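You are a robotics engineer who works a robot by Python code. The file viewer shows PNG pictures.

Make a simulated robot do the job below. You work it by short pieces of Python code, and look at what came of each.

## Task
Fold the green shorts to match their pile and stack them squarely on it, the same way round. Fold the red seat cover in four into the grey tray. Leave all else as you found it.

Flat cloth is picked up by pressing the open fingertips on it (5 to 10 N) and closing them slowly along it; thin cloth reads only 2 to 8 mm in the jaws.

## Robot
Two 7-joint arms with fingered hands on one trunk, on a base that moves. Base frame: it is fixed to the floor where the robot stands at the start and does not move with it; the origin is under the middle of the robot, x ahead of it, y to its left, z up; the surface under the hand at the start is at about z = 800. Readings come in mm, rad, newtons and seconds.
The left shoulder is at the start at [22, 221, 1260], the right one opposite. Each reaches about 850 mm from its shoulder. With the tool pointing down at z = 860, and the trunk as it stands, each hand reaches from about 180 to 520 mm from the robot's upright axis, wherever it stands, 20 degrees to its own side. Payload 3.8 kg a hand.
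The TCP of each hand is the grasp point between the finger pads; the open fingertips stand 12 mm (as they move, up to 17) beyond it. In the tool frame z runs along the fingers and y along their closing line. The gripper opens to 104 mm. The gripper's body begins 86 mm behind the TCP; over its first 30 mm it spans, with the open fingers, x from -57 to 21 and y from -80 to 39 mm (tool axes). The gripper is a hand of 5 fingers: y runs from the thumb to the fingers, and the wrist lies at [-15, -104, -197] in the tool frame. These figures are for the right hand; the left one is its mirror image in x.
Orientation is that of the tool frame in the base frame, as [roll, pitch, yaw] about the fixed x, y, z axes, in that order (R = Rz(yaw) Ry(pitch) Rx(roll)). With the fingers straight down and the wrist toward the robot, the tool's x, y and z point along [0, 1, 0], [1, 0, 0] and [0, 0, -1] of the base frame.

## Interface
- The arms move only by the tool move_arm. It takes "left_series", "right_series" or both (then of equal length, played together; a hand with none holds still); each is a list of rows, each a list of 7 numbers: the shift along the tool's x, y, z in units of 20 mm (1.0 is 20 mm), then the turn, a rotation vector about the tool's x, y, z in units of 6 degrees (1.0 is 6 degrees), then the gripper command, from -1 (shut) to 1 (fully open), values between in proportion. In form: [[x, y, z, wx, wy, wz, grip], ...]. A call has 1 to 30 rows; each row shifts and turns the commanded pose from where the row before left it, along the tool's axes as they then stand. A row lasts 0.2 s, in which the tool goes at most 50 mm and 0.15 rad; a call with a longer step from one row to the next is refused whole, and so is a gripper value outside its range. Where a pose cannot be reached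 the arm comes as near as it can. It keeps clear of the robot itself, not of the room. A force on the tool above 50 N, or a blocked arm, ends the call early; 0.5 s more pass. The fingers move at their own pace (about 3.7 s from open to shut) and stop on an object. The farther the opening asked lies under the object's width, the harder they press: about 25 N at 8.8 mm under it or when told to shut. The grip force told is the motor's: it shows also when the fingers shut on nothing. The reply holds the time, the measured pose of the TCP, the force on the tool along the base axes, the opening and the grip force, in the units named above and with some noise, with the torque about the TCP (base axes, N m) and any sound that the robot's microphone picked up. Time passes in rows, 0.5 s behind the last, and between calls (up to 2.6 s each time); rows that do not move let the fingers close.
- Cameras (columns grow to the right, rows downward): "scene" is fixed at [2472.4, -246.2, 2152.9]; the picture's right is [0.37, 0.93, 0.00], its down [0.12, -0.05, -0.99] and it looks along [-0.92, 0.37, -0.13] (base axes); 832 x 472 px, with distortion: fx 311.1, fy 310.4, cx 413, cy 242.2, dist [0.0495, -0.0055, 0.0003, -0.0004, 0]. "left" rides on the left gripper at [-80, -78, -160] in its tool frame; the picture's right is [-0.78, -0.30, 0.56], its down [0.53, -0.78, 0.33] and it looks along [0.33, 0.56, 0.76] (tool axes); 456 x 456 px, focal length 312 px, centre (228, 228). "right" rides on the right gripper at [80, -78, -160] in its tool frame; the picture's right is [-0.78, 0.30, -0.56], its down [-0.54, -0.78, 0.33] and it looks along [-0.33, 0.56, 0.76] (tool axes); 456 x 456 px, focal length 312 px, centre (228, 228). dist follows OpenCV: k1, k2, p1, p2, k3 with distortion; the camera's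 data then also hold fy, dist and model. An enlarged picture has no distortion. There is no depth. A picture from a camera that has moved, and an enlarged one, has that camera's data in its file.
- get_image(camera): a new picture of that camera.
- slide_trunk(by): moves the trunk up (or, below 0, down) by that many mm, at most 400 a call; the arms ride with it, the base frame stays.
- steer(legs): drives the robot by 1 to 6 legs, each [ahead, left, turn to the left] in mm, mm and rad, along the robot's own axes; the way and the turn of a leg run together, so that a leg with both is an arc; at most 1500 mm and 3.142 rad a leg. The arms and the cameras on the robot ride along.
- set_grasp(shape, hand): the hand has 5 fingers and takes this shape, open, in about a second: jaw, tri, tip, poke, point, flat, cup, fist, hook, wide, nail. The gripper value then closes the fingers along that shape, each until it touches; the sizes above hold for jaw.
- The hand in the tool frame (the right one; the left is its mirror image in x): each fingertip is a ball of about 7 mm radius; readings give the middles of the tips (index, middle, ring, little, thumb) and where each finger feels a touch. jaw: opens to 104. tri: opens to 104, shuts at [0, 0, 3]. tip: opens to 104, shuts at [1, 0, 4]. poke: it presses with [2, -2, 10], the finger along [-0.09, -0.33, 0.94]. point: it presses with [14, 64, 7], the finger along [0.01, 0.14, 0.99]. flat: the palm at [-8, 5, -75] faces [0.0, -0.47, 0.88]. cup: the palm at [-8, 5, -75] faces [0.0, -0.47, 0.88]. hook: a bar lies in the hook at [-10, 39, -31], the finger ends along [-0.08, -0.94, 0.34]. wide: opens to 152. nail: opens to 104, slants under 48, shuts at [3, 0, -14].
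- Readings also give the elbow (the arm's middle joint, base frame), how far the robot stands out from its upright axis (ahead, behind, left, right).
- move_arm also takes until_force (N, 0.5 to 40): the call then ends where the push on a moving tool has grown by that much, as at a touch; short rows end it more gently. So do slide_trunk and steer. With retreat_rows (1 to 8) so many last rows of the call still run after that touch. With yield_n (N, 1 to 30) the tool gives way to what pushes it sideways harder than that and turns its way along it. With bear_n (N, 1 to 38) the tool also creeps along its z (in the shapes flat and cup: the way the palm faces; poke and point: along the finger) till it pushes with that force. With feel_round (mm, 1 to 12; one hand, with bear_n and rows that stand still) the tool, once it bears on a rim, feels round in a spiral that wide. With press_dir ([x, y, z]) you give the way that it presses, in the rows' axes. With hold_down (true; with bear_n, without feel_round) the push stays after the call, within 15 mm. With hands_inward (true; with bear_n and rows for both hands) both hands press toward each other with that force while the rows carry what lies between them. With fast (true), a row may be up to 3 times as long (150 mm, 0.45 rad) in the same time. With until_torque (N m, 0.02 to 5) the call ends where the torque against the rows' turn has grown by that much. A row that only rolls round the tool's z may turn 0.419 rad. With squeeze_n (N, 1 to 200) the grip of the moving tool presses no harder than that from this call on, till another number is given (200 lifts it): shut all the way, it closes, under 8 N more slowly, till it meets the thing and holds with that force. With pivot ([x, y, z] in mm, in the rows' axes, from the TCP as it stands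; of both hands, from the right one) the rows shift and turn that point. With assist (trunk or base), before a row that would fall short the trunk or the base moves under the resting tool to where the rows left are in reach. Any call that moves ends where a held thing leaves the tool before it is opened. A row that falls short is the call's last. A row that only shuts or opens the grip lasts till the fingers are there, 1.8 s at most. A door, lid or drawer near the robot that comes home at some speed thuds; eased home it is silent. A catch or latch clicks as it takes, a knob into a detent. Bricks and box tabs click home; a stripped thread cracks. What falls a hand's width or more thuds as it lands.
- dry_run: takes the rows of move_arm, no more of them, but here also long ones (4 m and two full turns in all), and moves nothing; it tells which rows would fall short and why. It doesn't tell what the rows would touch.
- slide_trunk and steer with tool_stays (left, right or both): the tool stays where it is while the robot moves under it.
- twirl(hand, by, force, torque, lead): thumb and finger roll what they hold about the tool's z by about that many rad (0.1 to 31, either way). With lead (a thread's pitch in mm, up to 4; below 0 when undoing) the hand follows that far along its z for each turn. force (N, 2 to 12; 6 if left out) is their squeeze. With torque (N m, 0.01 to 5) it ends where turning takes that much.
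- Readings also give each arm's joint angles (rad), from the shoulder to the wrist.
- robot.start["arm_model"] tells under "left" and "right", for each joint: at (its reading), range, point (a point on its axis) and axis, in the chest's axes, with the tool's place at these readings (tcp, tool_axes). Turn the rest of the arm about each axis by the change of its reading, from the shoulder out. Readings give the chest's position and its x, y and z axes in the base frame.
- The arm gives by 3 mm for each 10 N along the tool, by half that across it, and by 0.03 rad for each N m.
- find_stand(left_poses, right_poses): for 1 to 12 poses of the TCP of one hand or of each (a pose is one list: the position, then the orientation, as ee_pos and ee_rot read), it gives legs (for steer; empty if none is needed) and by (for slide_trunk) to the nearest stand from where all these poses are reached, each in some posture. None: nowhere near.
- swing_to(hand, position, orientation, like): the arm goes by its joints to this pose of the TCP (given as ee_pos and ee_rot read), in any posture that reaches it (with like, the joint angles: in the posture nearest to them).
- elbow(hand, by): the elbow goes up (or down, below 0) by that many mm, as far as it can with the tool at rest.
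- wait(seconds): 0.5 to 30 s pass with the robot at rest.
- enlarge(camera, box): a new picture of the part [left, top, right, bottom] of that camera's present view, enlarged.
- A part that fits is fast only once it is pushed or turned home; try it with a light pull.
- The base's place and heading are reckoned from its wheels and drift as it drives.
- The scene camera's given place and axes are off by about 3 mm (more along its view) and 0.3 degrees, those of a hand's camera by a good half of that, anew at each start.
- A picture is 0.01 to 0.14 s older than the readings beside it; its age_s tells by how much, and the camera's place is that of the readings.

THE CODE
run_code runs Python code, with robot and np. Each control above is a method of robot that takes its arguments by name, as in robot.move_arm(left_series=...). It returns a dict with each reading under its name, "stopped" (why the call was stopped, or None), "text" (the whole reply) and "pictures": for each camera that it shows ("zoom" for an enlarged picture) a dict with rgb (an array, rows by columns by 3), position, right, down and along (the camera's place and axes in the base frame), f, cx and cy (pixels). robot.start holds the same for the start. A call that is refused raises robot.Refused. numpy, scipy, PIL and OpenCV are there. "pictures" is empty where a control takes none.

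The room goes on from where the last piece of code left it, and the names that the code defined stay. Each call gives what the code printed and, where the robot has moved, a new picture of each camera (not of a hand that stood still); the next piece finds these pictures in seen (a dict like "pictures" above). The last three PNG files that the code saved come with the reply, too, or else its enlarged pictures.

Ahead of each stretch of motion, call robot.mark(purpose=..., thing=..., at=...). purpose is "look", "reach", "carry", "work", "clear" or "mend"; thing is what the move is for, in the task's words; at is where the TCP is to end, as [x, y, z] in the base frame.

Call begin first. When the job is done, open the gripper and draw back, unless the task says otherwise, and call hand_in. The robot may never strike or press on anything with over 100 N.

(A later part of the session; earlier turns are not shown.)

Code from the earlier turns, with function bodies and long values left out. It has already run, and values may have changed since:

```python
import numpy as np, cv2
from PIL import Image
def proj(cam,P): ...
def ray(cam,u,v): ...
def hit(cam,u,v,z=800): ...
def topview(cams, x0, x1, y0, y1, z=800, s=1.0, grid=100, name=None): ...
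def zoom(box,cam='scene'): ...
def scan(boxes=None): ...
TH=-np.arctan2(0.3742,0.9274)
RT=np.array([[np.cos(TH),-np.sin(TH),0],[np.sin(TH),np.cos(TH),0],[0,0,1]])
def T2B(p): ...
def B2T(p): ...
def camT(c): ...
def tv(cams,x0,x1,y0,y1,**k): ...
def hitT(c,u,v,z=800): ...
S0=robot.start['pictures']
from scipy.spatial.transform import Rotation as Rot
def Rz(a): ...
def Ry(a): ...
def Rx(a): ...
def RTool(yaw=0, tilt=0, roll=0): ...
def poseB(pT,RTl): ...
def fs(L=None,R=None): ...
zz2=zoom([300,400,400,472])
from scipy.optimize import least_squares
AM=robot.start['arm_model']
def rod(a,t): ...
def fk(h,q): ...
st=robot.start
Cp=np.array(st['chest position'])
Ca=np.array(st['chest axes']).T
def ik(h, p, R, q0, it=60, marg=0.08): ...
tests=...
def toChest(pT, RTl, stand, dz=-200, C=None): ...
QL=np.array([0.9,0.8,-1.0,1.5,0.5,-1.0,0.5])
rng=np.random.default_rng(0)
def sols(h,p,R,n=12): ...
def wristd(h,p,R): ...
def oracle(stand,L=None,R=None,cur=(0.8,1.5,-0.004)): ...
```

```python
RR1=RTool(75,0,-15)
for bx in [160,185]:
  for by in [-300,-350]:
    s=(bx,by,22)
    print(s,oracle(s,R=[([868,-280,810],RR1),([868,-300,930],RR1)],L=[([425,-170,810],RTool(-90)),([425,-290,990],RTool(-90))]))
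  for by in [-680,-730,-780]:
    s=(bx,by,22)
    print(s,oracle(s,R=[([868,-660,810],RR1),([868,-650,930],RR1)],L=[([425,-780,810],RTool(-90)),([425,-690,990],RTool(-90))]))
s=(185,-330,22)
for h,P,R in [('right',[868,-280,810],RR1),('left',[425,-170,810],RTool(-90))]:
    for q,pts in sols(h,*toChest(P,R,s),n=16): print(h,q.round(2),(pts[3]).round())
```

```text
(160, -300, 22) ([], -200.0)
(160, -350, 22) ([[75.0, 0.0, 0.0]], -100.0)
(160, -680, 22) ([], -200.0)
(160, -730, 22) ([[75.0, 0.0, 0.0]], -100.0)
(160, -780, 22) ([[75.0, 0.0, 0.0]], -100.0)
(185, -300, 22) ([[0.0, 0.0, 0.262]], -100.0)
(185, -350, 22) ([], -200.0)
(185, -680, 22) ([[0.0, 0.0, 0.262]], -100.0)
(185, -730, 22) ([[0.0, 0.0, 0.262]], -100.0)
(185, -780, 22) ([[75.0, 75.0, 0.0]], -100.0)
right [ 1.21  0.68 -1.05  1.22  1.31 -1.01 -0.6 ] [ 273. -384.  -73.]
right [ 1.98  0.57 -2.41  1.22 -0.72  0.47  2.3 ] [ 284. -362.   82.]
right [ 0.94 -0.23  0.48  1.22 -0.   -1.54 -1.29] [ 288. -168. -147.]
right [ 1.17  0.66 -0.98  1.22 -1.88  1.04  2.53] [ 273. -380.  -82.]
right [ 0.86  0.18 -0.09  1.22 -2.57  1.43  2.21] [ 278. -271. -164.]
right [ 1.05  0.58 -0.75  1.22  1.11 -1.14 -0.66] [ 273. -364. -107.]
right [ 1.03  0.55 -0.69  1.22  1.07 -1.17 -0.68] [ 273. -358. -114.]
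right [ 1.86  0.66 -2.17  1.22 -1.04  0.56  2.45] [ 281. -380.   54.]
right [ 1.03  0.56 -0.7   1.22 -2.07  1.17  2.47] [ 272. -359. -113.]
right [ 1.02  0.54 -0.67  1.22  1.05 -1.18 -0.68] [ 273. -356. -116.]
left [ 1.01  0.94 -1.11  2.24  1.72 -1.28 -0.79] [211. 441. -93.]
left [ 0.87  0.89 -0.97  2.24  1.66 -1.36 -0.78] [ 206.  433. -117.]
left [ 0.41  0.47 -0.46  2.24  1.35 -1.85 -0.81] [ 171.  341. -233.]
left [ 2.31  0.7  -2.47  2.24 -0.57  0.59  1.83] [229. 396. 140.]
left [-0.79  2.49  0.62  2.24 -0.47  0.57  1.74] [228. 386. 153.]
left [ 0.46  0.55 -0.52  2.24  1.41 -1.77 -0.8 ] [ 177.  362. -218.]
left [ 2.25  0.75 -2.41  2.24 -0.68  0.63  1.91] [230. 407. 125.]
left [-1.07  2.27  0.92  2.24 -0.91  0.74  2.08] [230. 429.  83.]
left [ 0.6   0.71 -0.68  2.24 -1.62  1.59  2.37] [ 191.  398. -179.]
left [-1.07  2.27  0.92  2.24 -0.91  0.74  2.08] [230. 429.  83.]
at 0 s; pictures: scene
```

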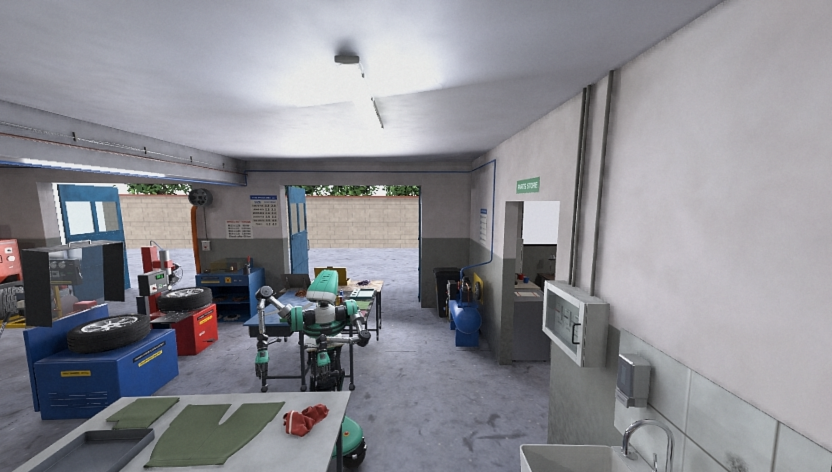

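```python
ST=dict(robot.start)
GR={'left':1.0,'right':1.0}
def upd(r,quiet=False):
    global ST
    for k,v in r.items():
        if k!='pictures': ST[k]=v
    if not quiet: rep(r)
    return r
def cur(h):
    return B2T(ST[h+'_ee_pos']),RT.T@Rot.from_euler('xyz',ST[h+'_ee_rot']).as_matrix()
def stand():
    x,y,a=ST['robot x, y, heading'];p=B2T([x,y,0]);return np.array([p[0],p[1],np.degrees(a-TH)])
def rep(r=None):
    if r is not None and r.get('stopped'): print('STOPPED:',r['stopped'])
    for h in ['left','right']:
        p,R=cur(h)
        print(h,p.round(1),'z',R[:,2].round(2),'y',R[:,1].round(2),'F',B2T(ST[h+'_force']).round(1),'open',ST[h+'_opening'],'gf',ST[h+'_gripper_force'],'q',np.round(ST[h+'_joint angles'],2))
    print('stand',stand().round(1),'chest',B2T(ST['chest position']).round(),'t',ST['clock'])
    if r is not None:
        known=('left_','right_','clock','trunk travel','robot x','stands out','chest')
        ex=[l for l in r['text'].split('\n') if not l.startswith(known) or 'touch' in l]
        if ex: print('  |',' / '.join(ex))
def g(mm): return float(np.clip(mm/52.0-1,-1,1))
def mkrows(h,poses,grips,start=None):
    p,R=start or cur(h);rows=[]
    for (p2,R2),gg in zip(poses,grips):
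        d=R.T@(np.array(p2,float)-p)/20; w=Rot.from_matrix(R.T@R2).as_rotvec()/np.radians(6)
        rows.append([*map(float,d),*map(float,w),float(gg)]);p,R=np.array(p2,float),R2
    return rows
def interp(p,R,wps,n,ease=True):
    # n poses along a polyline of (p,R)
    P=[np.array(p,float)]+[np.array(w[0],float) for w in wps];Rs=[R]+[w[1] for w in wps]
    L=[max(np.linalg.norm(P[i+1]-P[i]),300*Rot.from_matrix(Rs[i].T@Rs[i+1]).magnitude(),1e-6) for i in range(len(wps))]
    S=np.r_[0,np.cumsum(L)];out=[]
    for k in range(1,n+1):
        u=k/n
        if ease: u=0.5*u+0.5*(3*u*u-2*u**3)
        s=u*S[-1];i=min(np.searchsorted(S,s,side='left')-1,len(L)-1);i=max(i,0);f=(s-S[i])/L[i]
        out.append((P[i]+f*(P[i+1]-P[i]),Rs[i]@Rot.from_rotvec(f*Rot.from_matrix(Rs[i].T@Rs[i+1]).as_rotvec()).as_matrix()))
    return out,S[-1]
def plan(L=None,R=None,gl=None,gr=None,step=35,n=None,still=0):
    W={'left':L,'right':R};G={'left':gl,'right':gr};k={}
    if n is None:
        n=max(int(np.ceil(1.25*interp(*cur(h),W[h],1)[1]/step)) for h in W if W[h]);n=max(n,1)
    for h in W:
        if W[h]:
            ps,_=interp(*cur(h),W[h],n); ps+= [ps[-1]]*still
            gg=GR[h] if G[h] is None else G[h]
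            k[h+'_series']=mkrows(h,ps,[gg]*len(ps))
    return k
def run(k,quiet=False,**o):
    r=robot.move_arm(**k,**o)
    for h in GR:
        if h+'_series' in k: GR[h]=k[h+'_series'][-1][6]
    global PIC
    PIC=r['pictures']
    return upd(r,quiet)
def dry(k): 
    t=robot.dry_run(**k)['text'];print('dry:',t);return t
def mark(p,t,at): robot.mark(purpose=p,thing=t,at=[float(v) for v in T2B(at)])
def legto(x,y,hd=None,frm=None):
    s=stand() if frm is None else np.array(frm,float); hd=s[2] if hd is None else hd
    a=np.radians(hd-s[2]); d=Rz(s[2]).T@np.array([x-s[0],y-s[1],0])
    if abs(a)>1e-4:
        M=np.array([[np.sin(a),-(1-np.cos(a))],[1-np.cos(a),np.sin(a)]])/a; d[:2]=np.linalg.solve(M,d[:2])
    return [float(d[0]),float(d[1]),float(a)]
rep()
mark('reach','green shorts',[650,-200,1030])
leg=legto(165,-310);print(leg)
r=upd(robot.steer(legs=[leg]));print(r['text'])
```

```text
left [ 485.5  114.2 1033.2] z [-0.    0.01 -1.  ] y [ 0.93  0.37 -0.  ] F [0. 0. 0.] open 103.6 gf 0.0 q [ 1.18  0.16 -1.21  1.66  0.52 -1.68  1.21]
right [ 408.4 -274.5 1019.9] z [-0.01 -0.   -1.  ] y [ 0.93  0.38 -0.01] F [0. 0. 0.] open 103.6 gf 0.1 q [ 0.38  2.5  -1.03  2.5   0.77 -0.06  1.23]
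stand [ 0.2  1.7 21.7] chest [ -16.   -7. 1261.] t 0.0
[37.61980300681758, -350.5724937590052, 0.0]
STOPPED: stopped in leg 1: the robot was blocked (the scanner: something stands in the base's way); the commanded pose is now the measured one
left [ 567.   -38.7 1033.1] z [-0.    0.01 -1.  ] y [ 0.93  0.37 -0.  ] F [-0.1 -0.   0. ] open 103.6 gf 0.2 q [ 1.18  0.16 -1.21  1.66  0.52 -1.69  1.21]
right [ 489.5 -427.5 1020. ] z [-0.01 -0.   -1.  ] y [ 0.93  0.38 -0.01] F [-0.1 -0.   0.1] open 103.6 gf 0.1 q [ 0.38  2.5  -1.03  2.5   0.77 -0.06  1.23]
stand [  78.3 -158.    22. ] chest [  65. -159. 1261.] t 6.0
  | stops so far: 1 / stopped in leg 1: the robot was blocked (the scanner: something stands in the base's way); the commanded pose is now the measured one
clock: 6.0
left_ee_pos: [511.3, -248.0, 1033.1]
left_ee_rot: [3.142, -0.009, 1.571]
left_force: [-0.1, 0.0, 0.0]
left_torque: [-0.01, -0.02, 0.0]
left_opening: 103.6
left_gripper_force: 0.2
left_shape: jaw
left_fingertips: [[-5.8, 58.0, 2.8], [11.1, 58.6, 4.0], [27.7, 60.7, -0.1], [43.0, 57.6, -19.5], [0.4, -58.9, 2.3]]
left_joint angles: [1.182, 0.162, -1.208, 1.655, 0.517, -1.686, 1.213]
left_elbow: [310.9, 69.1, 1147.1]
right_ee_pos: [294.0, -579.6, 1020.0]
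right_ee_rot: [-3.131, 0.0, 1.572]
right_force: [-0.1, 0.0, 0.1]
right_torque: [0.0, -0.02, 0.0]
right_opening: 103.6
right_gripper_force: 0.1
right_shape: jaw
right_fingertips: [[5.9, 57.7, 3.3], [-11.2, 58.6, 4.4], [-28.9, 58.9, -0.6], [-42.3, 56.5, -19.3], [-0.7, -58.9, 2.3]]
right_joint angles: [0.384, 2.505, -1.031, 2.496, 0.77, -0.063, 1.227]
right_elbow: [-19.0, -587.1, 1471.8]
trunk travel left (down, up): [-332.0, 124.0]
robot x, y, heading: [13.5, -175.8, -0.0]
stands out: [570.0, 340.0, 310.0, 480.0]
chest position: [0.9, -171.8, 1260.9]
chest axes: [[0.9991, -0.0007, -0.0425], [0.0007, 1.0, 0.0001], [0.0425, -0.0001, 0.9991]]
stops so far: 1
stopped in leg 1: the robot was blocked (the scanner: something stands in the base's way); the commanded pose is now the measured one
at 6 s; pictures: scene, right, left
```

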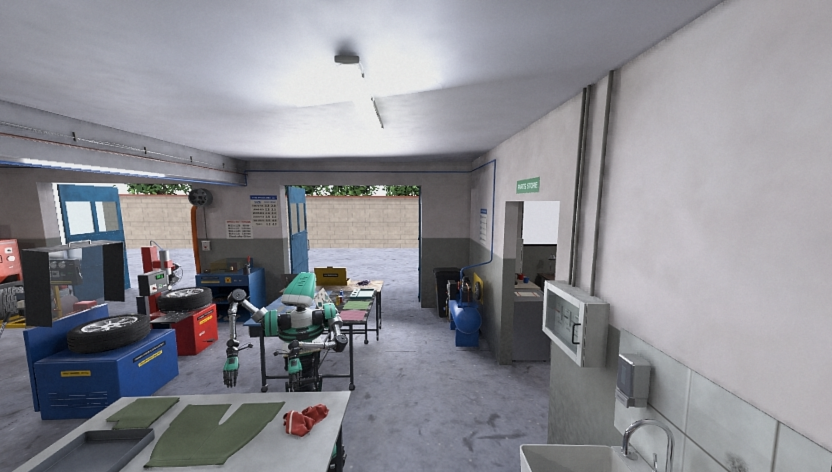

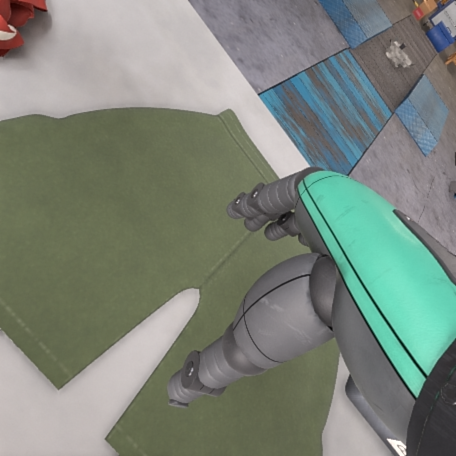

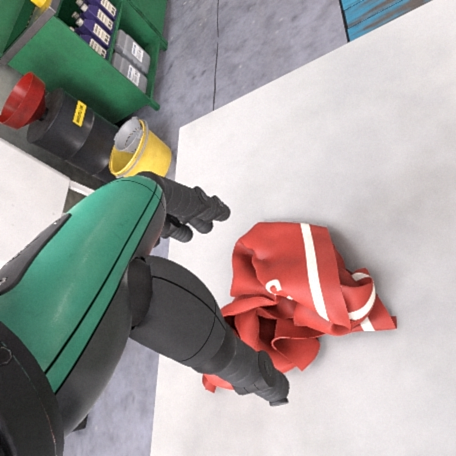

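```python
print('wheel',hitT(zz2,440,440,z=0).round(),'estop',hitT(zz2,392,225,z=330).round(), hitT(zz2,392,225,z=400).round())
print('leg',hitT(zz2,345,165,z=770).round())
a=zoom([210,270,380,472]);Image.fromarray(a['rgb']).save('a.png')
a=zoom([260,340,380,410]);Image.fromarray(a['rgb']).save('b.png')
def fsT(**v):
    r=fs(**v)
    if r['legs'] is None: return None
    s=stand().copy()
    for l in r['legs']:
        d=Rz(s[2])@np.array([l[0],l[1],0]);s+=[d[0],d[1],np.degrees(l[2])]
    return s.round(),r['by']
print(fsT(R=[([868,-280,810],RR1),([868,-300,930],RR1)],L=[([425,-170,810],RTool(-90)),([425,-290,990],RTool(-90))]))
print(fsT(R=[([868,-660,810],RR1),([868,-650,930],RR1)],L=[([425,-780,810],RTool(-90)),([425,-690,990],RTool(-90))]))
for y in [-100,-300,-500,-700,-900,-1100]:
    print(y,fsT(R=[([900,y,810],RTool(0))]),fsT(L=[([900,y,810],RTool(0))]),fsT(L=[([800,y+200,810],RTool(0))],R=[([800,y-200,810],RTool(0))]))
```

```text
wheel [ 55. 212.   0.] estop [108. 173. 330.] [195. 193. 400.]
leg [581. 240. 770.]
(array([ 106., -228.,   37.]), -200.0)
(array([ 136., -701.,   37.]), -200.0)
-100 (array([189., -32.,  22.]), -200.0) (array([ 217., -102.,   -8.]), -200.0) (array([ 148., -130.,    7.]), -200.0)
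-300 (array([ 148., -130.,   22.]), -200.0) (array([ 191., -436.,   -8.]), -200.0) (array([ 204., -269.,   22.]), -200.0)
-500 (array([ 176., -199.,   22.]), -200.0) (array([ 219., -506.,   -8.]), -200.0) (array([ 204., -269.,    7.]), -200.0)
-700 (array([ 162., -367.,   22.]), -200.0) (array([ 177., -603.,  -38.]), -200.0) (array([ 219., -506.,    7.]), -200.0)
-900 (array([ 177., -603.,   22.]), -200.0) (array([ 220., -910.,   -8.]), -200.0) (array([ 205., -673.,    7.]), -200.0)
-1100 (array([ 205., -673.,   22.]), -200.0) (array([  178., -1007.,   -38.]), -200.0) (array([ 220., -910.,    7.]), -200.0)
at 6 s; pictures: scene, a.png, b.png
```

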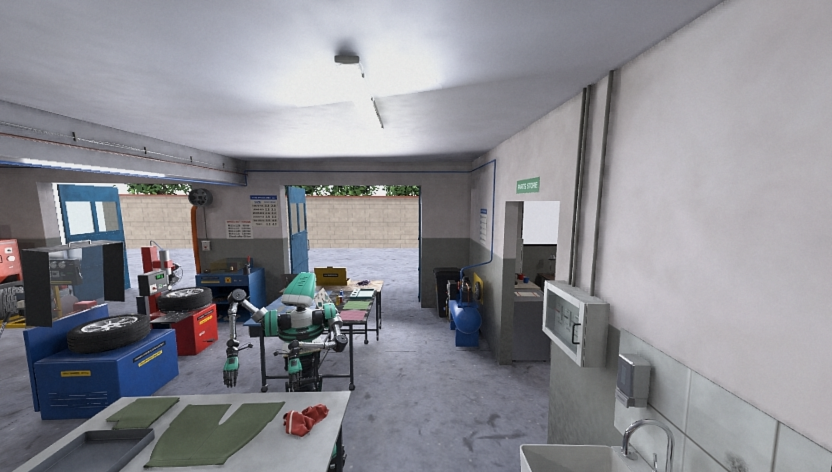

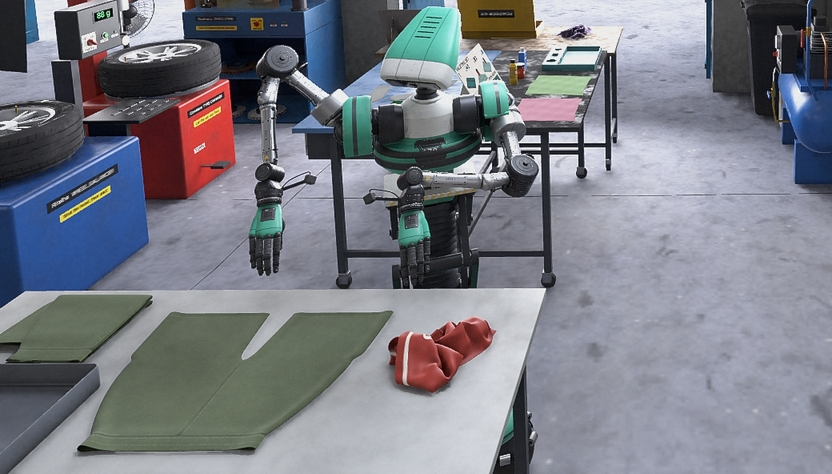

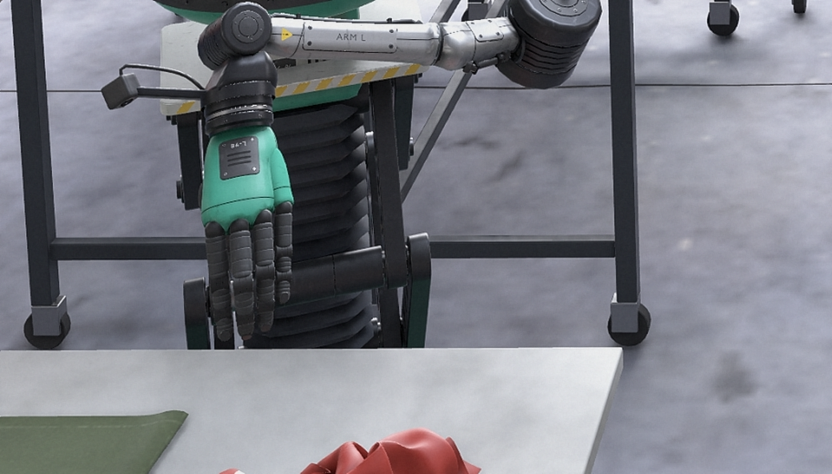

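```python
cb=camT(a); s=stand()
def body2T(p,s): return Rz(s[2])@np.array(p,float)+[s[0],s[1],0]
def sym(cam,uvL,uvR,s):
    f=lambda x: np.r_[proj(cam,body2T([x[0],x[1],x[2]],s))[0]-uvL,proj(cam,body2T([x[0],-x[1],x[2]],s))[0]-uvR]
    r=least_squares(f,[100,100,700]);return r.x.round(),r.fun.round(1),body2T([r.x[0],-r.x[1],r.x[2]],s).round()
print('knee top',sym(cb,(420,236),(194,281),s))
print('plate',sym(cb,(421,72),(163,116),s))
print(proj(cb,cur('left')[0]))
Image.fromarray(cv2.resize(zoom([285,360,335,400])['rgb'],None,fx=1.3,fy=1.3)).save('a.png')
```

```text
knee top (array([155., 117., 862.]), array([ 0. ,  0.1, -0. , -0.1]), array([ 265., -208.,  862.]))
plate (array([-81., 145., 940.]), array([ 0.,  0., -0., -0.]), array([  58., -322.,  940.]))
(array([239.16701432, 293.44426103]), np.float64(1948.5014400000005))
at 6 s; pictures: a.png
```

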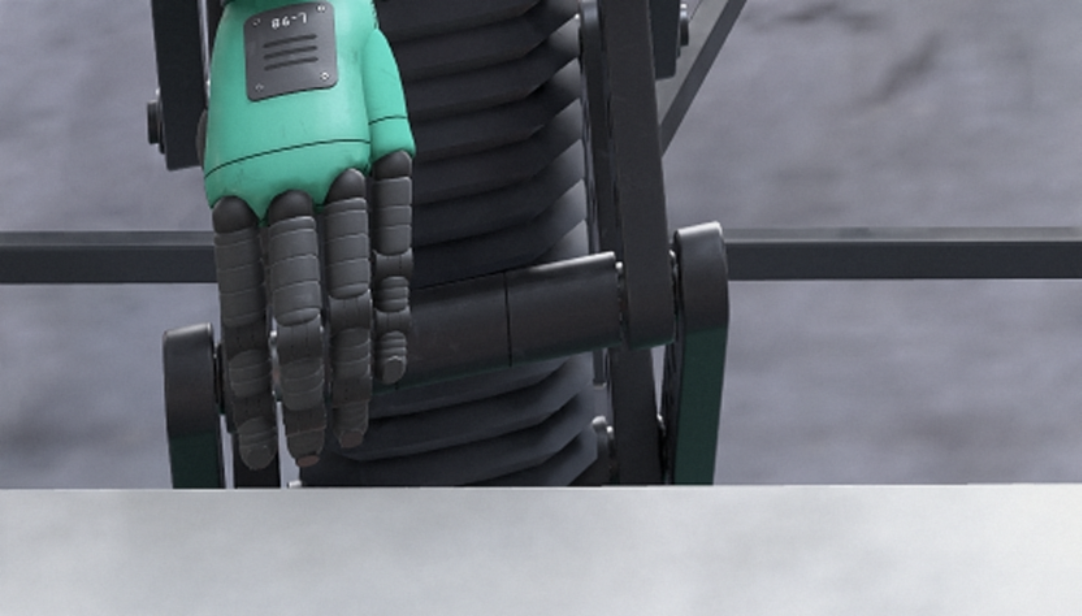

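```python
for z in [1100,1250,1400,1550]:
    out=[]
    for x in [850,900,950,1000,1050]:
        out.append((x,fsT(R=[([x,-450,z],RTool(0,60))])))
    print(z,[(x,None if o is None else (list(o[0].astype(int)),o[1])) for x,o in out].__str__().replace('np.int64',''))
```

```text
1100 [(850, ([(78), (-158), (22)], 0.0)), (900, ([(78), (-158), (22)], -100.0)), (950, ([(148), (-130), (22)], -200.0)), (1000, ([(148), (-130), (22)], -200.0)), (1050, ([(176), (-199), (22)], -200.0))]
1250 [(850, ([(78), (-158), (22)], 0.0)), (900, ([(78), (-158), (22)], -100.0)), (950, ([(148), (-130), (22)], -200.0)), (1000, ([(176), (-199), (22)], -200.0)), (1050, ([(204), (-269), (22)], -200.0))]
1400 [(850, ([(78), (-158), (22)], 0.0)), (900, ([(78), (-158), (22)], 100.0)), (950, ([(204), (-269), (22)], -200.0)), (1000, ([(65), (-325), (82)], 100.0)), (1050, ([(204), (-269), (22)], -200.0))]
1550 [(850, ([(78), (-158), (22)], 100.0)), (900, ([(37), (-256), (52)], 100.0)), (950, ([(65), (-325), (82)], 100.0)), (1000, ([(65), (-325), (82)], 100.0)), (1050, ([(1290), (-154), (-8)], 100.0))]
at 6 s; pictures: scene
```

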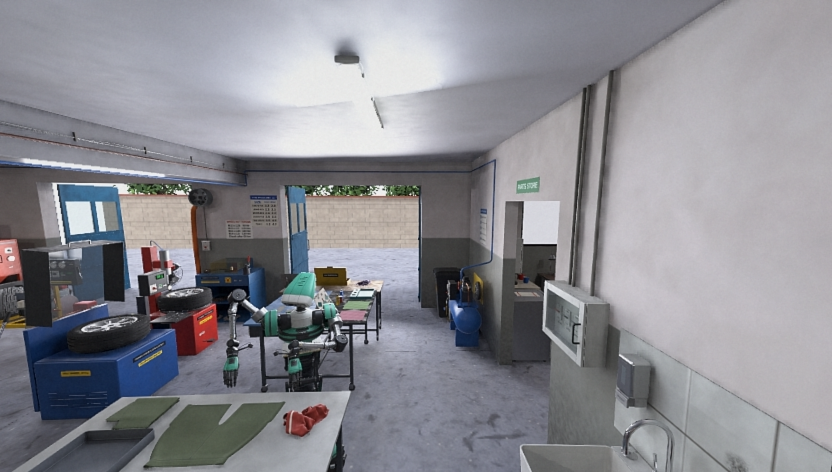

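```python
mark('mend','green shorts',[460,-190,1033])
r=upd(robot.steer(legs=[legto(-30,-310)]))
s=stand(); off=np.array([s[0]-165,s[1]+310,200])
PR=np.array([860,-275,905])+off; PL=np.array([430,-170,905])+off
k=plan(L=[(PL,RTool(-90))],gl=g(56),step=42); print(len(k['left_series'])); dry(k)
k2=plan(R=[(PR,RR1)],gr=g(56),step=42); print(len(k2['right_series'])); dry(k2)
```

```text
left [ 456.7 -192.  1033.6] z [-0.    0.01 -1.  ] y [ 0.93  0.37 -0.  ] F [-0.4  0.1  0.3] open 103.6 gf 0.0 q [ 1.18  0.16 -1.21  1.66  0.52 -1.69  1.21]
right [ 380. -581. 1020.] z [-0.01 -0.   -1.  ] y [ 0.93  0.38 -0.01] F [-0.1 -0.3  0. ] open 103.6 gf 0.1 q [ 0.38  2.5  -1.03  2.5   0.77 -0.06  1.23]
stand [ -28.8 -303.2   21.9] chest [ -45. -313. 1261.] t 8.3
  | stops so far: 1
18
dry: every row is in reach
left fingertips at the last pose, as now bent (base frame): [[132.0, -291.0, 1102.0], [147.0, -298.0, 1101.0], [163.0, -305.0, 1105.0], [178.0, -308.0, 1124.0], [181.0, -184.0, 1103.0]]
13
dry: every row is in reach
right fingertips at the last pose, as now bent (base frame): [[549.0, -448.0, 1101.0], [563.0, -457.0, 1104.0], [575.0, -466.0, 1112.0], [582.0, -473.0, 1135.0], [483.0, -544.0, 1103.0]]
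at 8 s; pictures: scene, right, left
```

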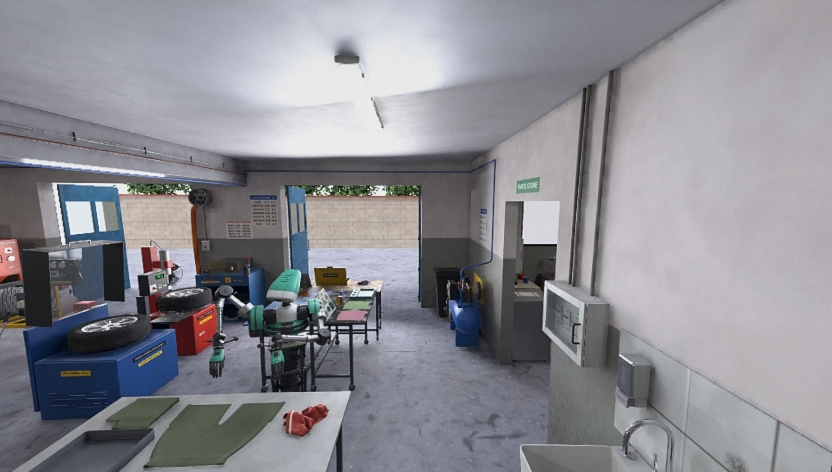

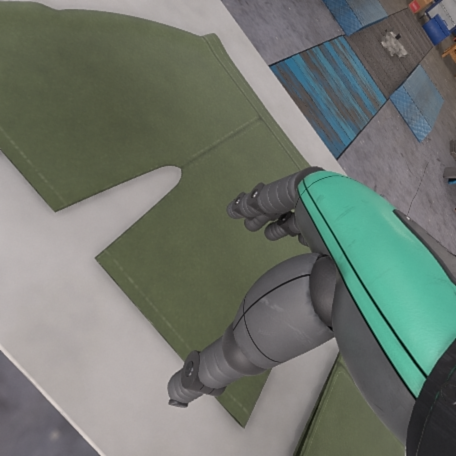

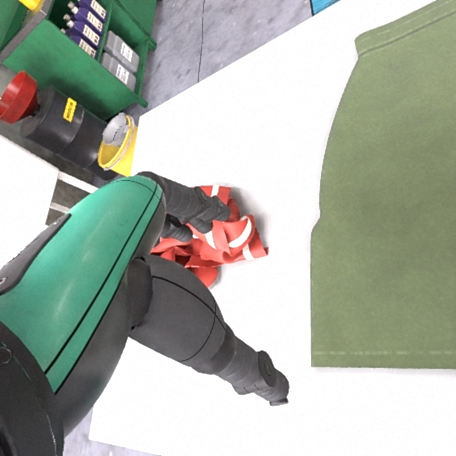

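```python
A1=dict(seen)
mark('reach','green shorts',PL)
run(k)
mark('reach','green shorts',PR)
pb=poseB(PR,RR1)
r=upd(robot.swing_to(hand='right',position=pb[:3],orientation=pb[3:],like=[1.3,0.7,-1.1,1.3,1.3,-1.0,-0.6]))
mark('reach','green shorts',PR-[0,0,200])
r=upd(robot.slide_trunk(by=-200)); print(r['chest axes'],r['stands out'],r['trunk travel left (down, up)'])
```

```text
left [ 237.8 -162.5 1104.7] z [ 0. -0. -1.] y [-0. -1.  0.] F [ 0.3  0.1 -0.2] open 56.3 gf 0.3 q [ 1.09  0.72 -0.88  2.15  1.8  -1.52 -0.61]
right [ 380.7 -579.9 1020. ] z [-0.01 -0.   -1.  ] y [ 0.93  0.38 -0.01] F [ 0.   0.  -0.1] open 103.6 gf 0.1 q [ 0.38  2.51 -1.03  2.5   0.77 -0.06  1.23]
stand [ -28.7 -303.    21.9] chest [ -44. -312. 1261.] t 12.3
  | left joints allow a turn about the tool's z of: [2.618, -0.873] / stops so far: 1
left [ 237.2 -161.8 1104.7] z [-0.  0. -1.] y [-0. -1. -0.] F [ 0.1 -0.4  0.2] open 56.3 gf 0.0 q [ 1.09  0.72 -0.88  2.16  1.8  -1.52 -0.61]
right [ 666.5 -267.8 1104.7] z [ 0.25 -0.07 -0.97] y [ 0.26  0.97 -0.  ] F [-0.1  0.2 -0.7] open 103.6 gf 0.1 q [ 1.37  0.67 -1.    1.18  1.36 -1.19 -0.63]
stand [ -28.7 -303.    21.9] chest [ -44. -312. 1261.] t 16.1
  | stops so far: 1
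left [ 236.1 -162.8  906.3] z [ 0.  0. -1.] y [-0. -1. -0.] F [-0.2 -0.4 -0.1] open 56.3 gf 0.1 q [ 1.18  0.65 -0.7   2.37  1.76 -1.64 -0.39]
right [ 665.3 -268.2  907.4] z [ 0.26 -0.07 -0.96] y [0.26 0.97 0.  ] F [-0.2  0.  -0.5] open 103.6 gf 0.1 q [ 1.29  0.69 -0.55  1.54  1.12 -1.45 -0.52]
stand [ -28.8 -303.1   21.9] chest [  16. -287. 1052.] t 19.1
  | stops so far: 1
[[0.963, 0.0002, -0.2696], [-0.0002, 1.0, -0.0001], [0.2696, 0.0001, 0.963]] [730.0, 370.0, 450.0, 470.0] [-132.0, 324.0]
at 19 s; pictures: scene, right, left
```

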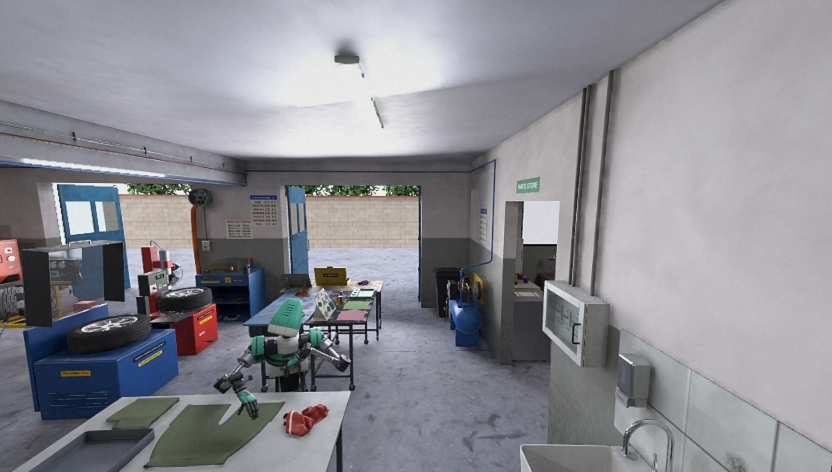

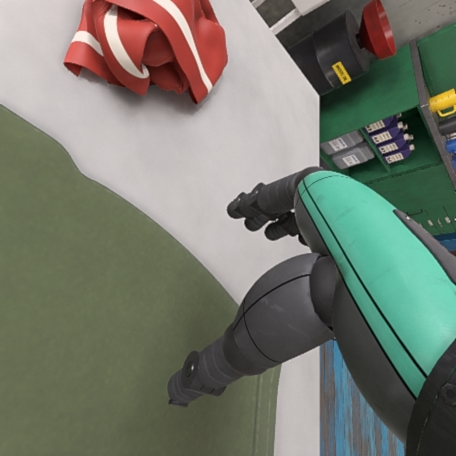

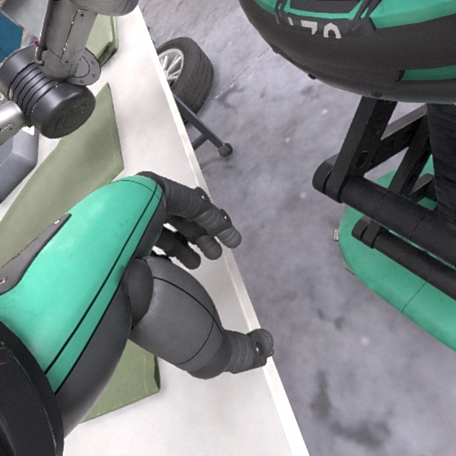

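```python
s=stand(); cl=camT(seen['left'])
def ray_body(cam,u,v,s):
    return Rz(s[2]).T@(cam['position']-[s[0],s[1],0]),Rz(s[2]).T@ray(cam,u,v)
for nm,uv,yy in [('knee front',(313,182),-125),('knee top',(325,163),-125),('knee c',(327,180),-125),('chest low',(330,85),0),('chest low2',(400,100),0),('chest front',(250,20),0)]:
    o,d=ray_body(cl,*uv,s); t=(yy-o[1])/d[1]; print(nm,(o+t*d).round())
print('tyre',hit(cl,213,75,100).round(),hit(cl,190,110,0).round(),'foot',hit(cl,226,155,0).round(),hit(cl,192,145,0).round())
def chestC():
    s=stand();Rb=Rz(s[2]);return Rb.T@(B2T(ST['chest position'])-[s[0],s[1],0]),Rb.T@RT.T@np.array(ST['chest axes']).T
C200=chestC();print(C200)
for bx in [100,130,160]:
  for by in [-310,-380,-700,-780]:
    s_=(bx,by,22);y=-280 if by>-500 else -660;yl=-170 if by>-500 else -780
    print(s_,int(wristd('right',*toChest([868,y,810],RR1,s_,C=C200))),int(wristd('left',*toChest([425,yl,810],RTool(-90),s_,C=C200))),toChest([425,yl,810],RTool(-90),s_,C=C200)[0].round())
a=robot.enlarge(camera='left',box=[120,0,300,180])
```

```text
knee front [ 171. -125.  671.]
knee top [ 141. -125.  677.]
knee c [ 153. -125.  644.]
chest low [166.   0. 915.]
chest low2 [117.   0. 838.]
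chest front [188.   0. 985.]
tyre [  339. -1693.   100.] [  580. -1749.     0.] foot [  491. -1245.     0.] [  648. -1481.     0.]
(array([  47.8047044 ,   -2.30439526, 1051.7       ]), array([[ 9.62997674e-01, -2.19999827e-03,  2.69599261e-01],
       [ 2.12599832e-03,  9.99997600e-01,  6.39199441e-04],
       [-2.69600000e-01, -1.00000000e-04,  9.63000000e-01]]))
(100, -310, 22) 554 344 [ 360.   10. -150.]
(100, -380, 22) 572 353 [ 385.   75. -143.]
(100, -700, 22) 556 403 [ 280. -194. -173.]
(100, -780, 22) 579 368 [ 309. -120. -164.]
(130, -310, 22) 525 314 [ 333.   21. -158.]
(130, -380, 22) 544 324 [ 358.   86. -151.]
(130, -700, 22) 527 378 [ 253. -183. -180.]
(130, -780, 22) 551 340 [ 282. -109. -172.]
(160, -310, 22) 496 284 [ 306.   32. -165.]
(160, -380, 22) 516 295 [ 332.   97. -158.]
(160, -700, 22) 498 354 [ 227. -171. -188.]
(160, -780, 22) 524 313 [ 256.  -97. -179.]
at 19 s; pictures: 110_zoom.png
```

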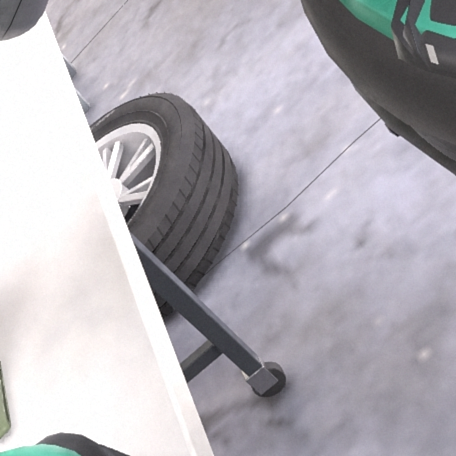

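```python
mark('reach','green shorts',[800,-285,907])
r=upd(robot.steer(legs=[legto(110,-320)]))
PA={h:robot.get_image(camera=h)['pictures'][h] for h in ['left','right']}
Image.fromarray(tv(PA['left'],330,560,-330,-80,z=802,s=3,grid=20)).save('a.png')
Image.fromarray(tv(PA['right'],720,950,-420,-170,z=805,s=3,grid=20)).save('b.png')
```

```text
left [ 378.1 -179.   905.2] z [-0.  0. -1.] y [-0. -1. -0.] F [-0.5 -0.1  0.2] open 56.3 gf 0.1 q [ 1.17  0.65 -0.7   2.37  1.76 -1.63 -0.39]
right [ 807.  -284.9  906.2] z [ 0.25 -0.07 -0.97] y [0.26 0.97 0.  ] F [-0.5  0.1 -0.2] open 103.6 gf 0.1 q [ 1.29  0.69 -0.56  1.54  1.12 -1.45 -0.52]
stand [ 116.7 -323.9   21.7] chest [ 158. -304. 1052.] t 20.9
  | stops so far: 1
at 21 s; pictures: scene, right, left, a.png, b.png
```

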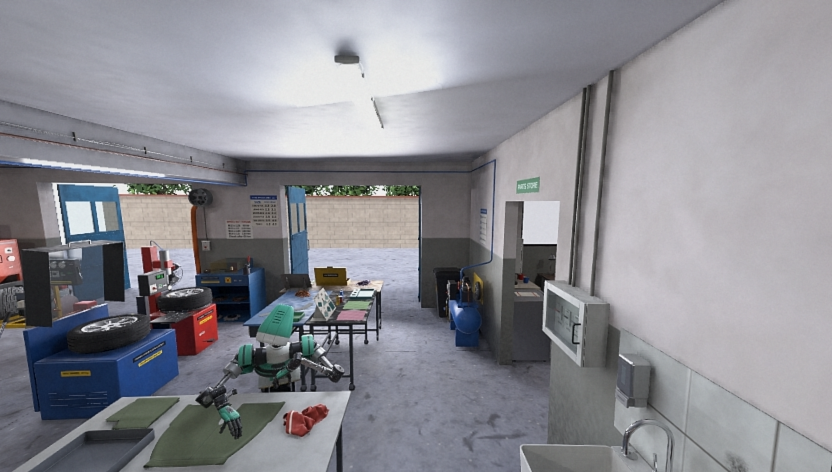

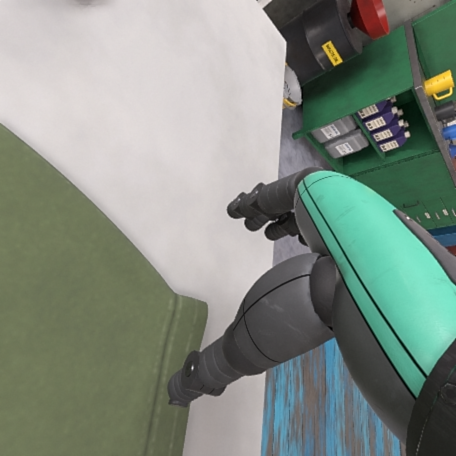

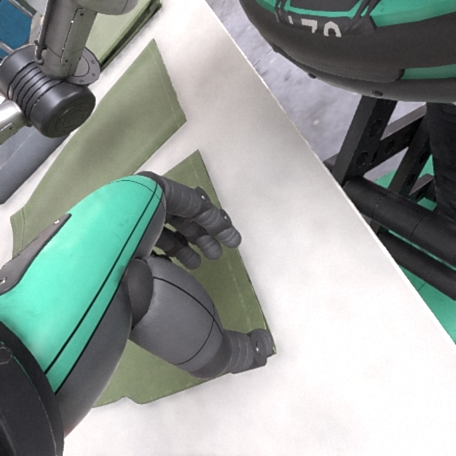

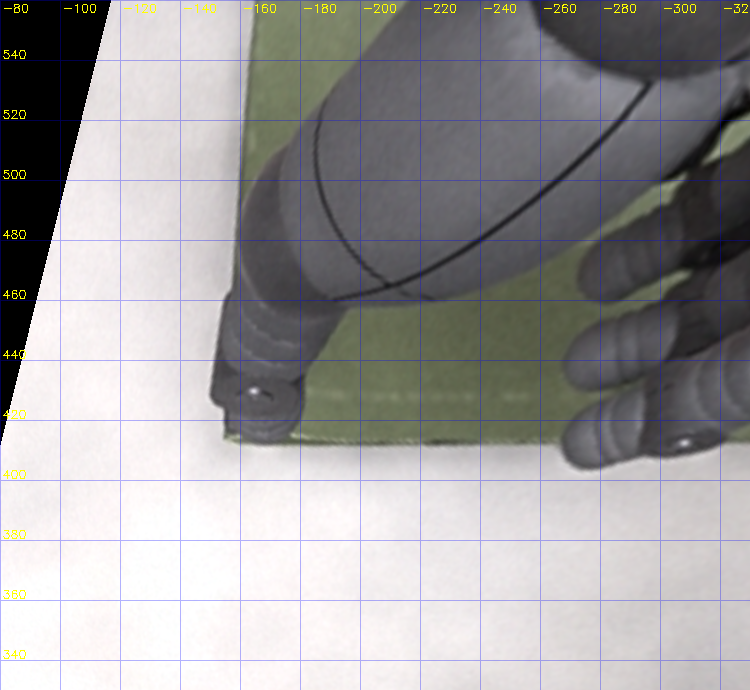

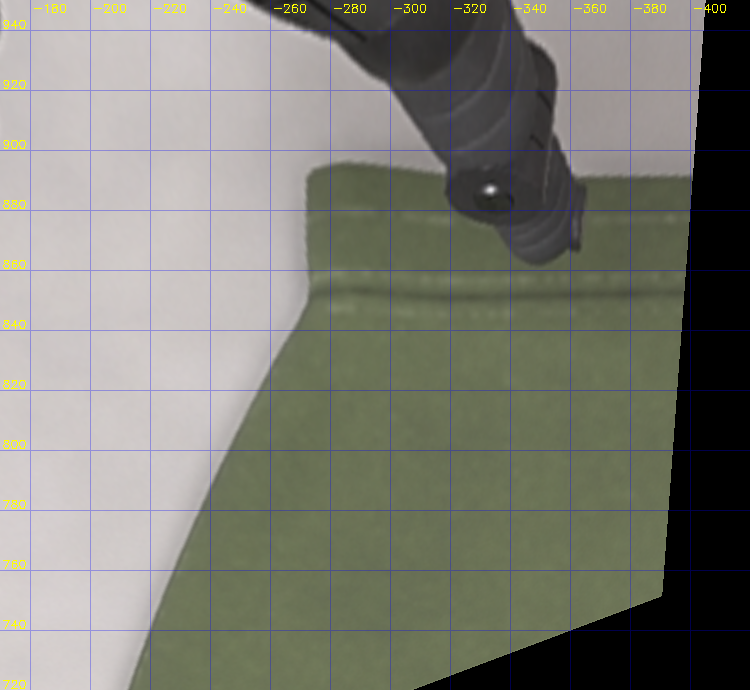

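```python
cl=camT(PA['left'])
print('right hem outer',hit(cl,154,39,805).round(),'inner',hit(cl,187,122,802).round(),'left inner',hit(cl,198,150,802).round())
RR1=RTool(88,0,-14); RL1=RTool(-90)
print(wristd('right',*toChest([870,-294,812],RR1,stand(),C=C200)))
GL=np.array([432,-177,826.]);GRt=np.array([872,-294,826.])
k=plan(L=[(GL+[0,0,30],RL1),(GL,RL1)],R=[(GRt+[0,0,30],RR1),(GRt,RR1)],gl=g(38),gr=g(38),n=11,still=2)
t=dry(k)
if 'every row' in t:
    mark('reach','green shorts',GL)
    run(k)
    print(ST['left_fingertips'],ST['right_fingertips'])
```

```text
right hem outer [ 416. -771.  805.] inner [ 415. -496.  802.] left inner [ 414. -430.  802.]
563.8426886802075
dry: every row is in reach
left fingertips at the last pose, as now bent (base frame): [[316.0, -357.0, 822.0], [332.0, -363.0, 822.0], [347.0, -370.0, 826.0], [361.0, -378.0, 838.0], [349.0, -293.0, 823.0]]
right fingertips at the last pose, as now bent (base frame): [[719.0, -545.0, 821.0], [734.0, -550.0, 824.0], [748.0, -557.0, 832.0], [757.0, -563.0, 854.0], [676.0, -654.0, 823.0]]
left [ 432.8 -177.3  825.4] z [-0.  0. -1.] y [-0. -1. -0.] F [0.1 0.1 0.2] open 37.5 gf 0.2 q [ 1.07  0.63 -0.84  2.19  1.56 -1.55 -0.63]
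right [ 872.7 -293.8  824.5] z [ 0.24 -0.01 -0.97] y [ 0.04  1.   -0.  ] F [-0.1  0.4 -0.2] open 38.4 gf 0.0 q [ 1.34  0.56 -0.56  1.04  1.24 -1.35 -1.07]
stand [ 116.7 -323.9   21.7] chest [ 159. -304. 1052.] t 23.6
  | left joints allow a turn about the tool's z of: [2.793, -0.873] / right joints allow a turn about the tool's z of: [3.142, -0.524] / stops so far: 1
[[-5.9, 26.6, 3.4], [10.8, 26.3, 4.1], [27.0, 25.3, -0.1], [42.8, 28.4, -12.3], [0.0, -26.7, 3.4]] [[6.9, 26.4, 4.6], [-10.9, 25.9, 3.7], [-27.2, 27.0, -0.6], [-43.1, 28.1, -11.7], [0.3, -27.0, 3.1]]
at 24 s; pictures: scene, right, left
```

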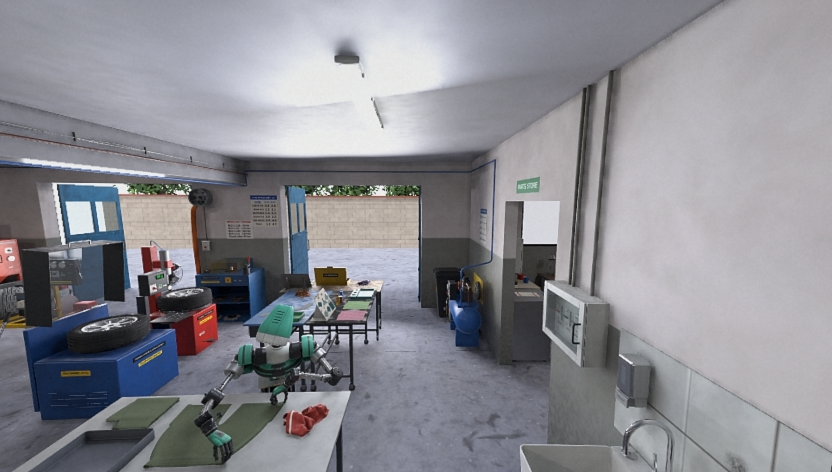

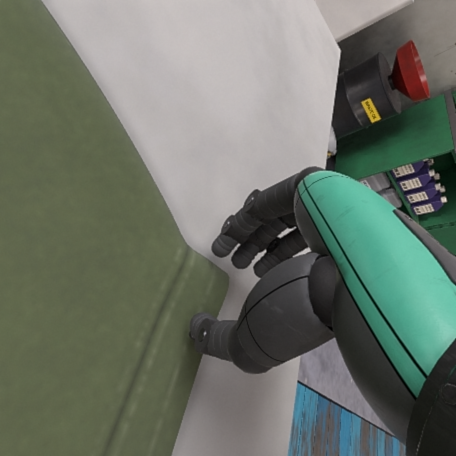

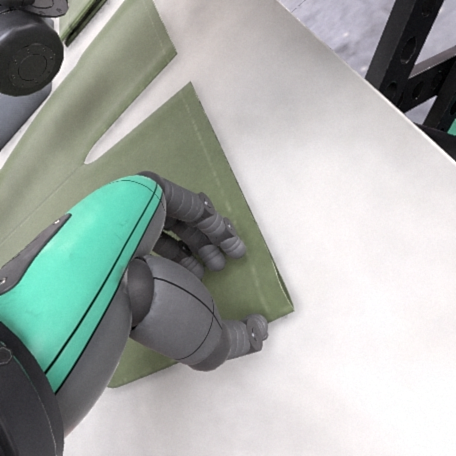

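```python
def still(h,gs): return [[0,0,0,0,0,0,float(x)] for x in gs]
mark('reach','green shorts',[432,-177,812])
kk={'left_series':still('left',[g(38)]*8),'right_series':still('right',[g(38)]*8)}
kk['right_series'][0][0]=0.25
run(kk,bear_n=7)
```

```text
left [ 432.1 -178.5  811.9] z [-0.   -0.01 -1.  ] y [-0.   -1.    0.01] F [-0.9  0.4  7.5] open 37.5 gf 0.0 q [ 1.03  0.64 -0.85  2.19  1.54 -1.52 -0.66]
right [ 870.9 -294.   814.3] z [ 0.24 -0.01 -0.97] y [ 0.04  1.   -0.  ] F [-2.5  0.3  6.5] open 36.7 gf 0.2 q [ 1.31  0.56 -0.56  1.05  1.23 -1.33 -1.08]
stand [ 116.6 -323.9   21.7] chest [ 158. -304. 1052.] t 25.4
  | left joints allow a turn about the tool's z of: [2.793, -0.873] / right joints allow a turn about the tool's z of: [3.142, -0.524] / stops so far: 1
at 25 s; pictures: scene, right, left
```

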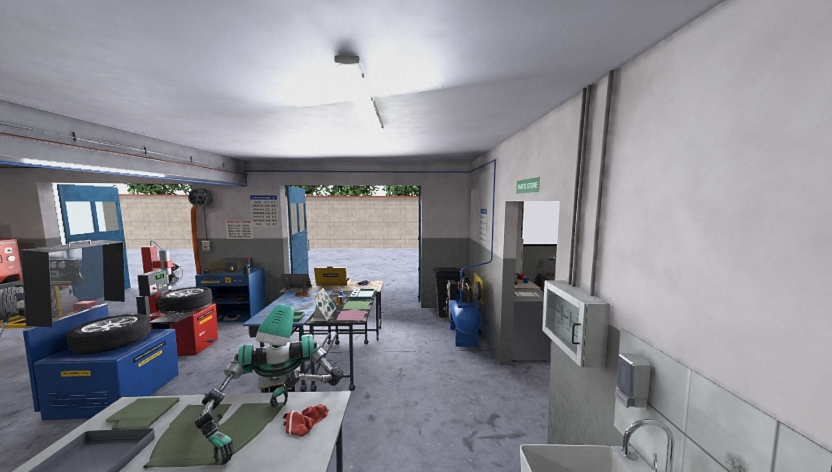

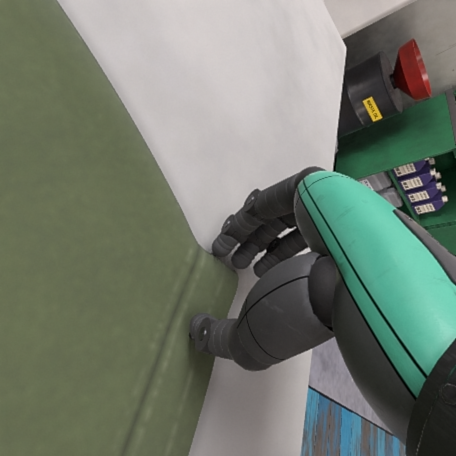

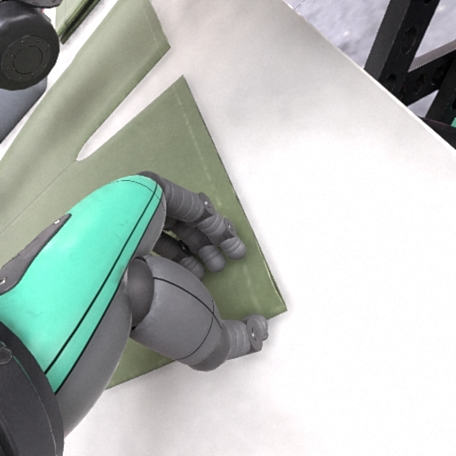

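```python
mark('work','green shorts',[432,-177,812])
gs=[g(v) for v in [33,28,23,18,13,8,3]]+[-1,-1,-1]
run({'left_series':still('left',gs),'right_series':still('right',gs)},bear_n=7)
def handzoom(name='a.png',box=[140,170,340,390],boxl=[130,170,330,390]):
    a=zoom(boxl,'left')['rgb'];b=zoom(box,'right')['rgb']
    Image.fromarray(cv2.resize(np.hstack([a,b]),None,fx=1.4,fy=1.4,interpolation=cv2.INTER_CUBIC)).save(name)
handzoom()
```

```text
STOPPED: stopped in row 10 (left hand): the held thing left the tool; the commanded pose is now the measured one
left [ 433.1 -178.7  813. ] z [-0. -0. -1.] y [-0. -1.  0.] F [ 1.4 -0.8  3.8] open 0.0 gf 0.0 q [ 1.04  0.64 -0.85  2.19  1.54 -1.53 -0.65]
right [ 871.4 -293.5  813.8] z [ 0.24 -0.   -0.97] y [0.04 1.   0.01] F [-1.4  0.4  2.1] open 8.4 gf 24.9 q [ 1.31  0.56 -0.56  1.05  1.24 -1.33 -1.08]
stand [ 116.8 -323.9   21.7] chest [ 159. -304. 1051.] t 29.4
  | left joints allow a turn about the tool's z of: [2.793, -0.873] / right joints allow a turn about the tool's z of: [3.142, -0.524] / stops so far: 1 / stopped in row 10 (left hand): the held thing left the tool; the commanded pose is now the measured one
at 30 s; pictures: scene, right, left, a.png
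```

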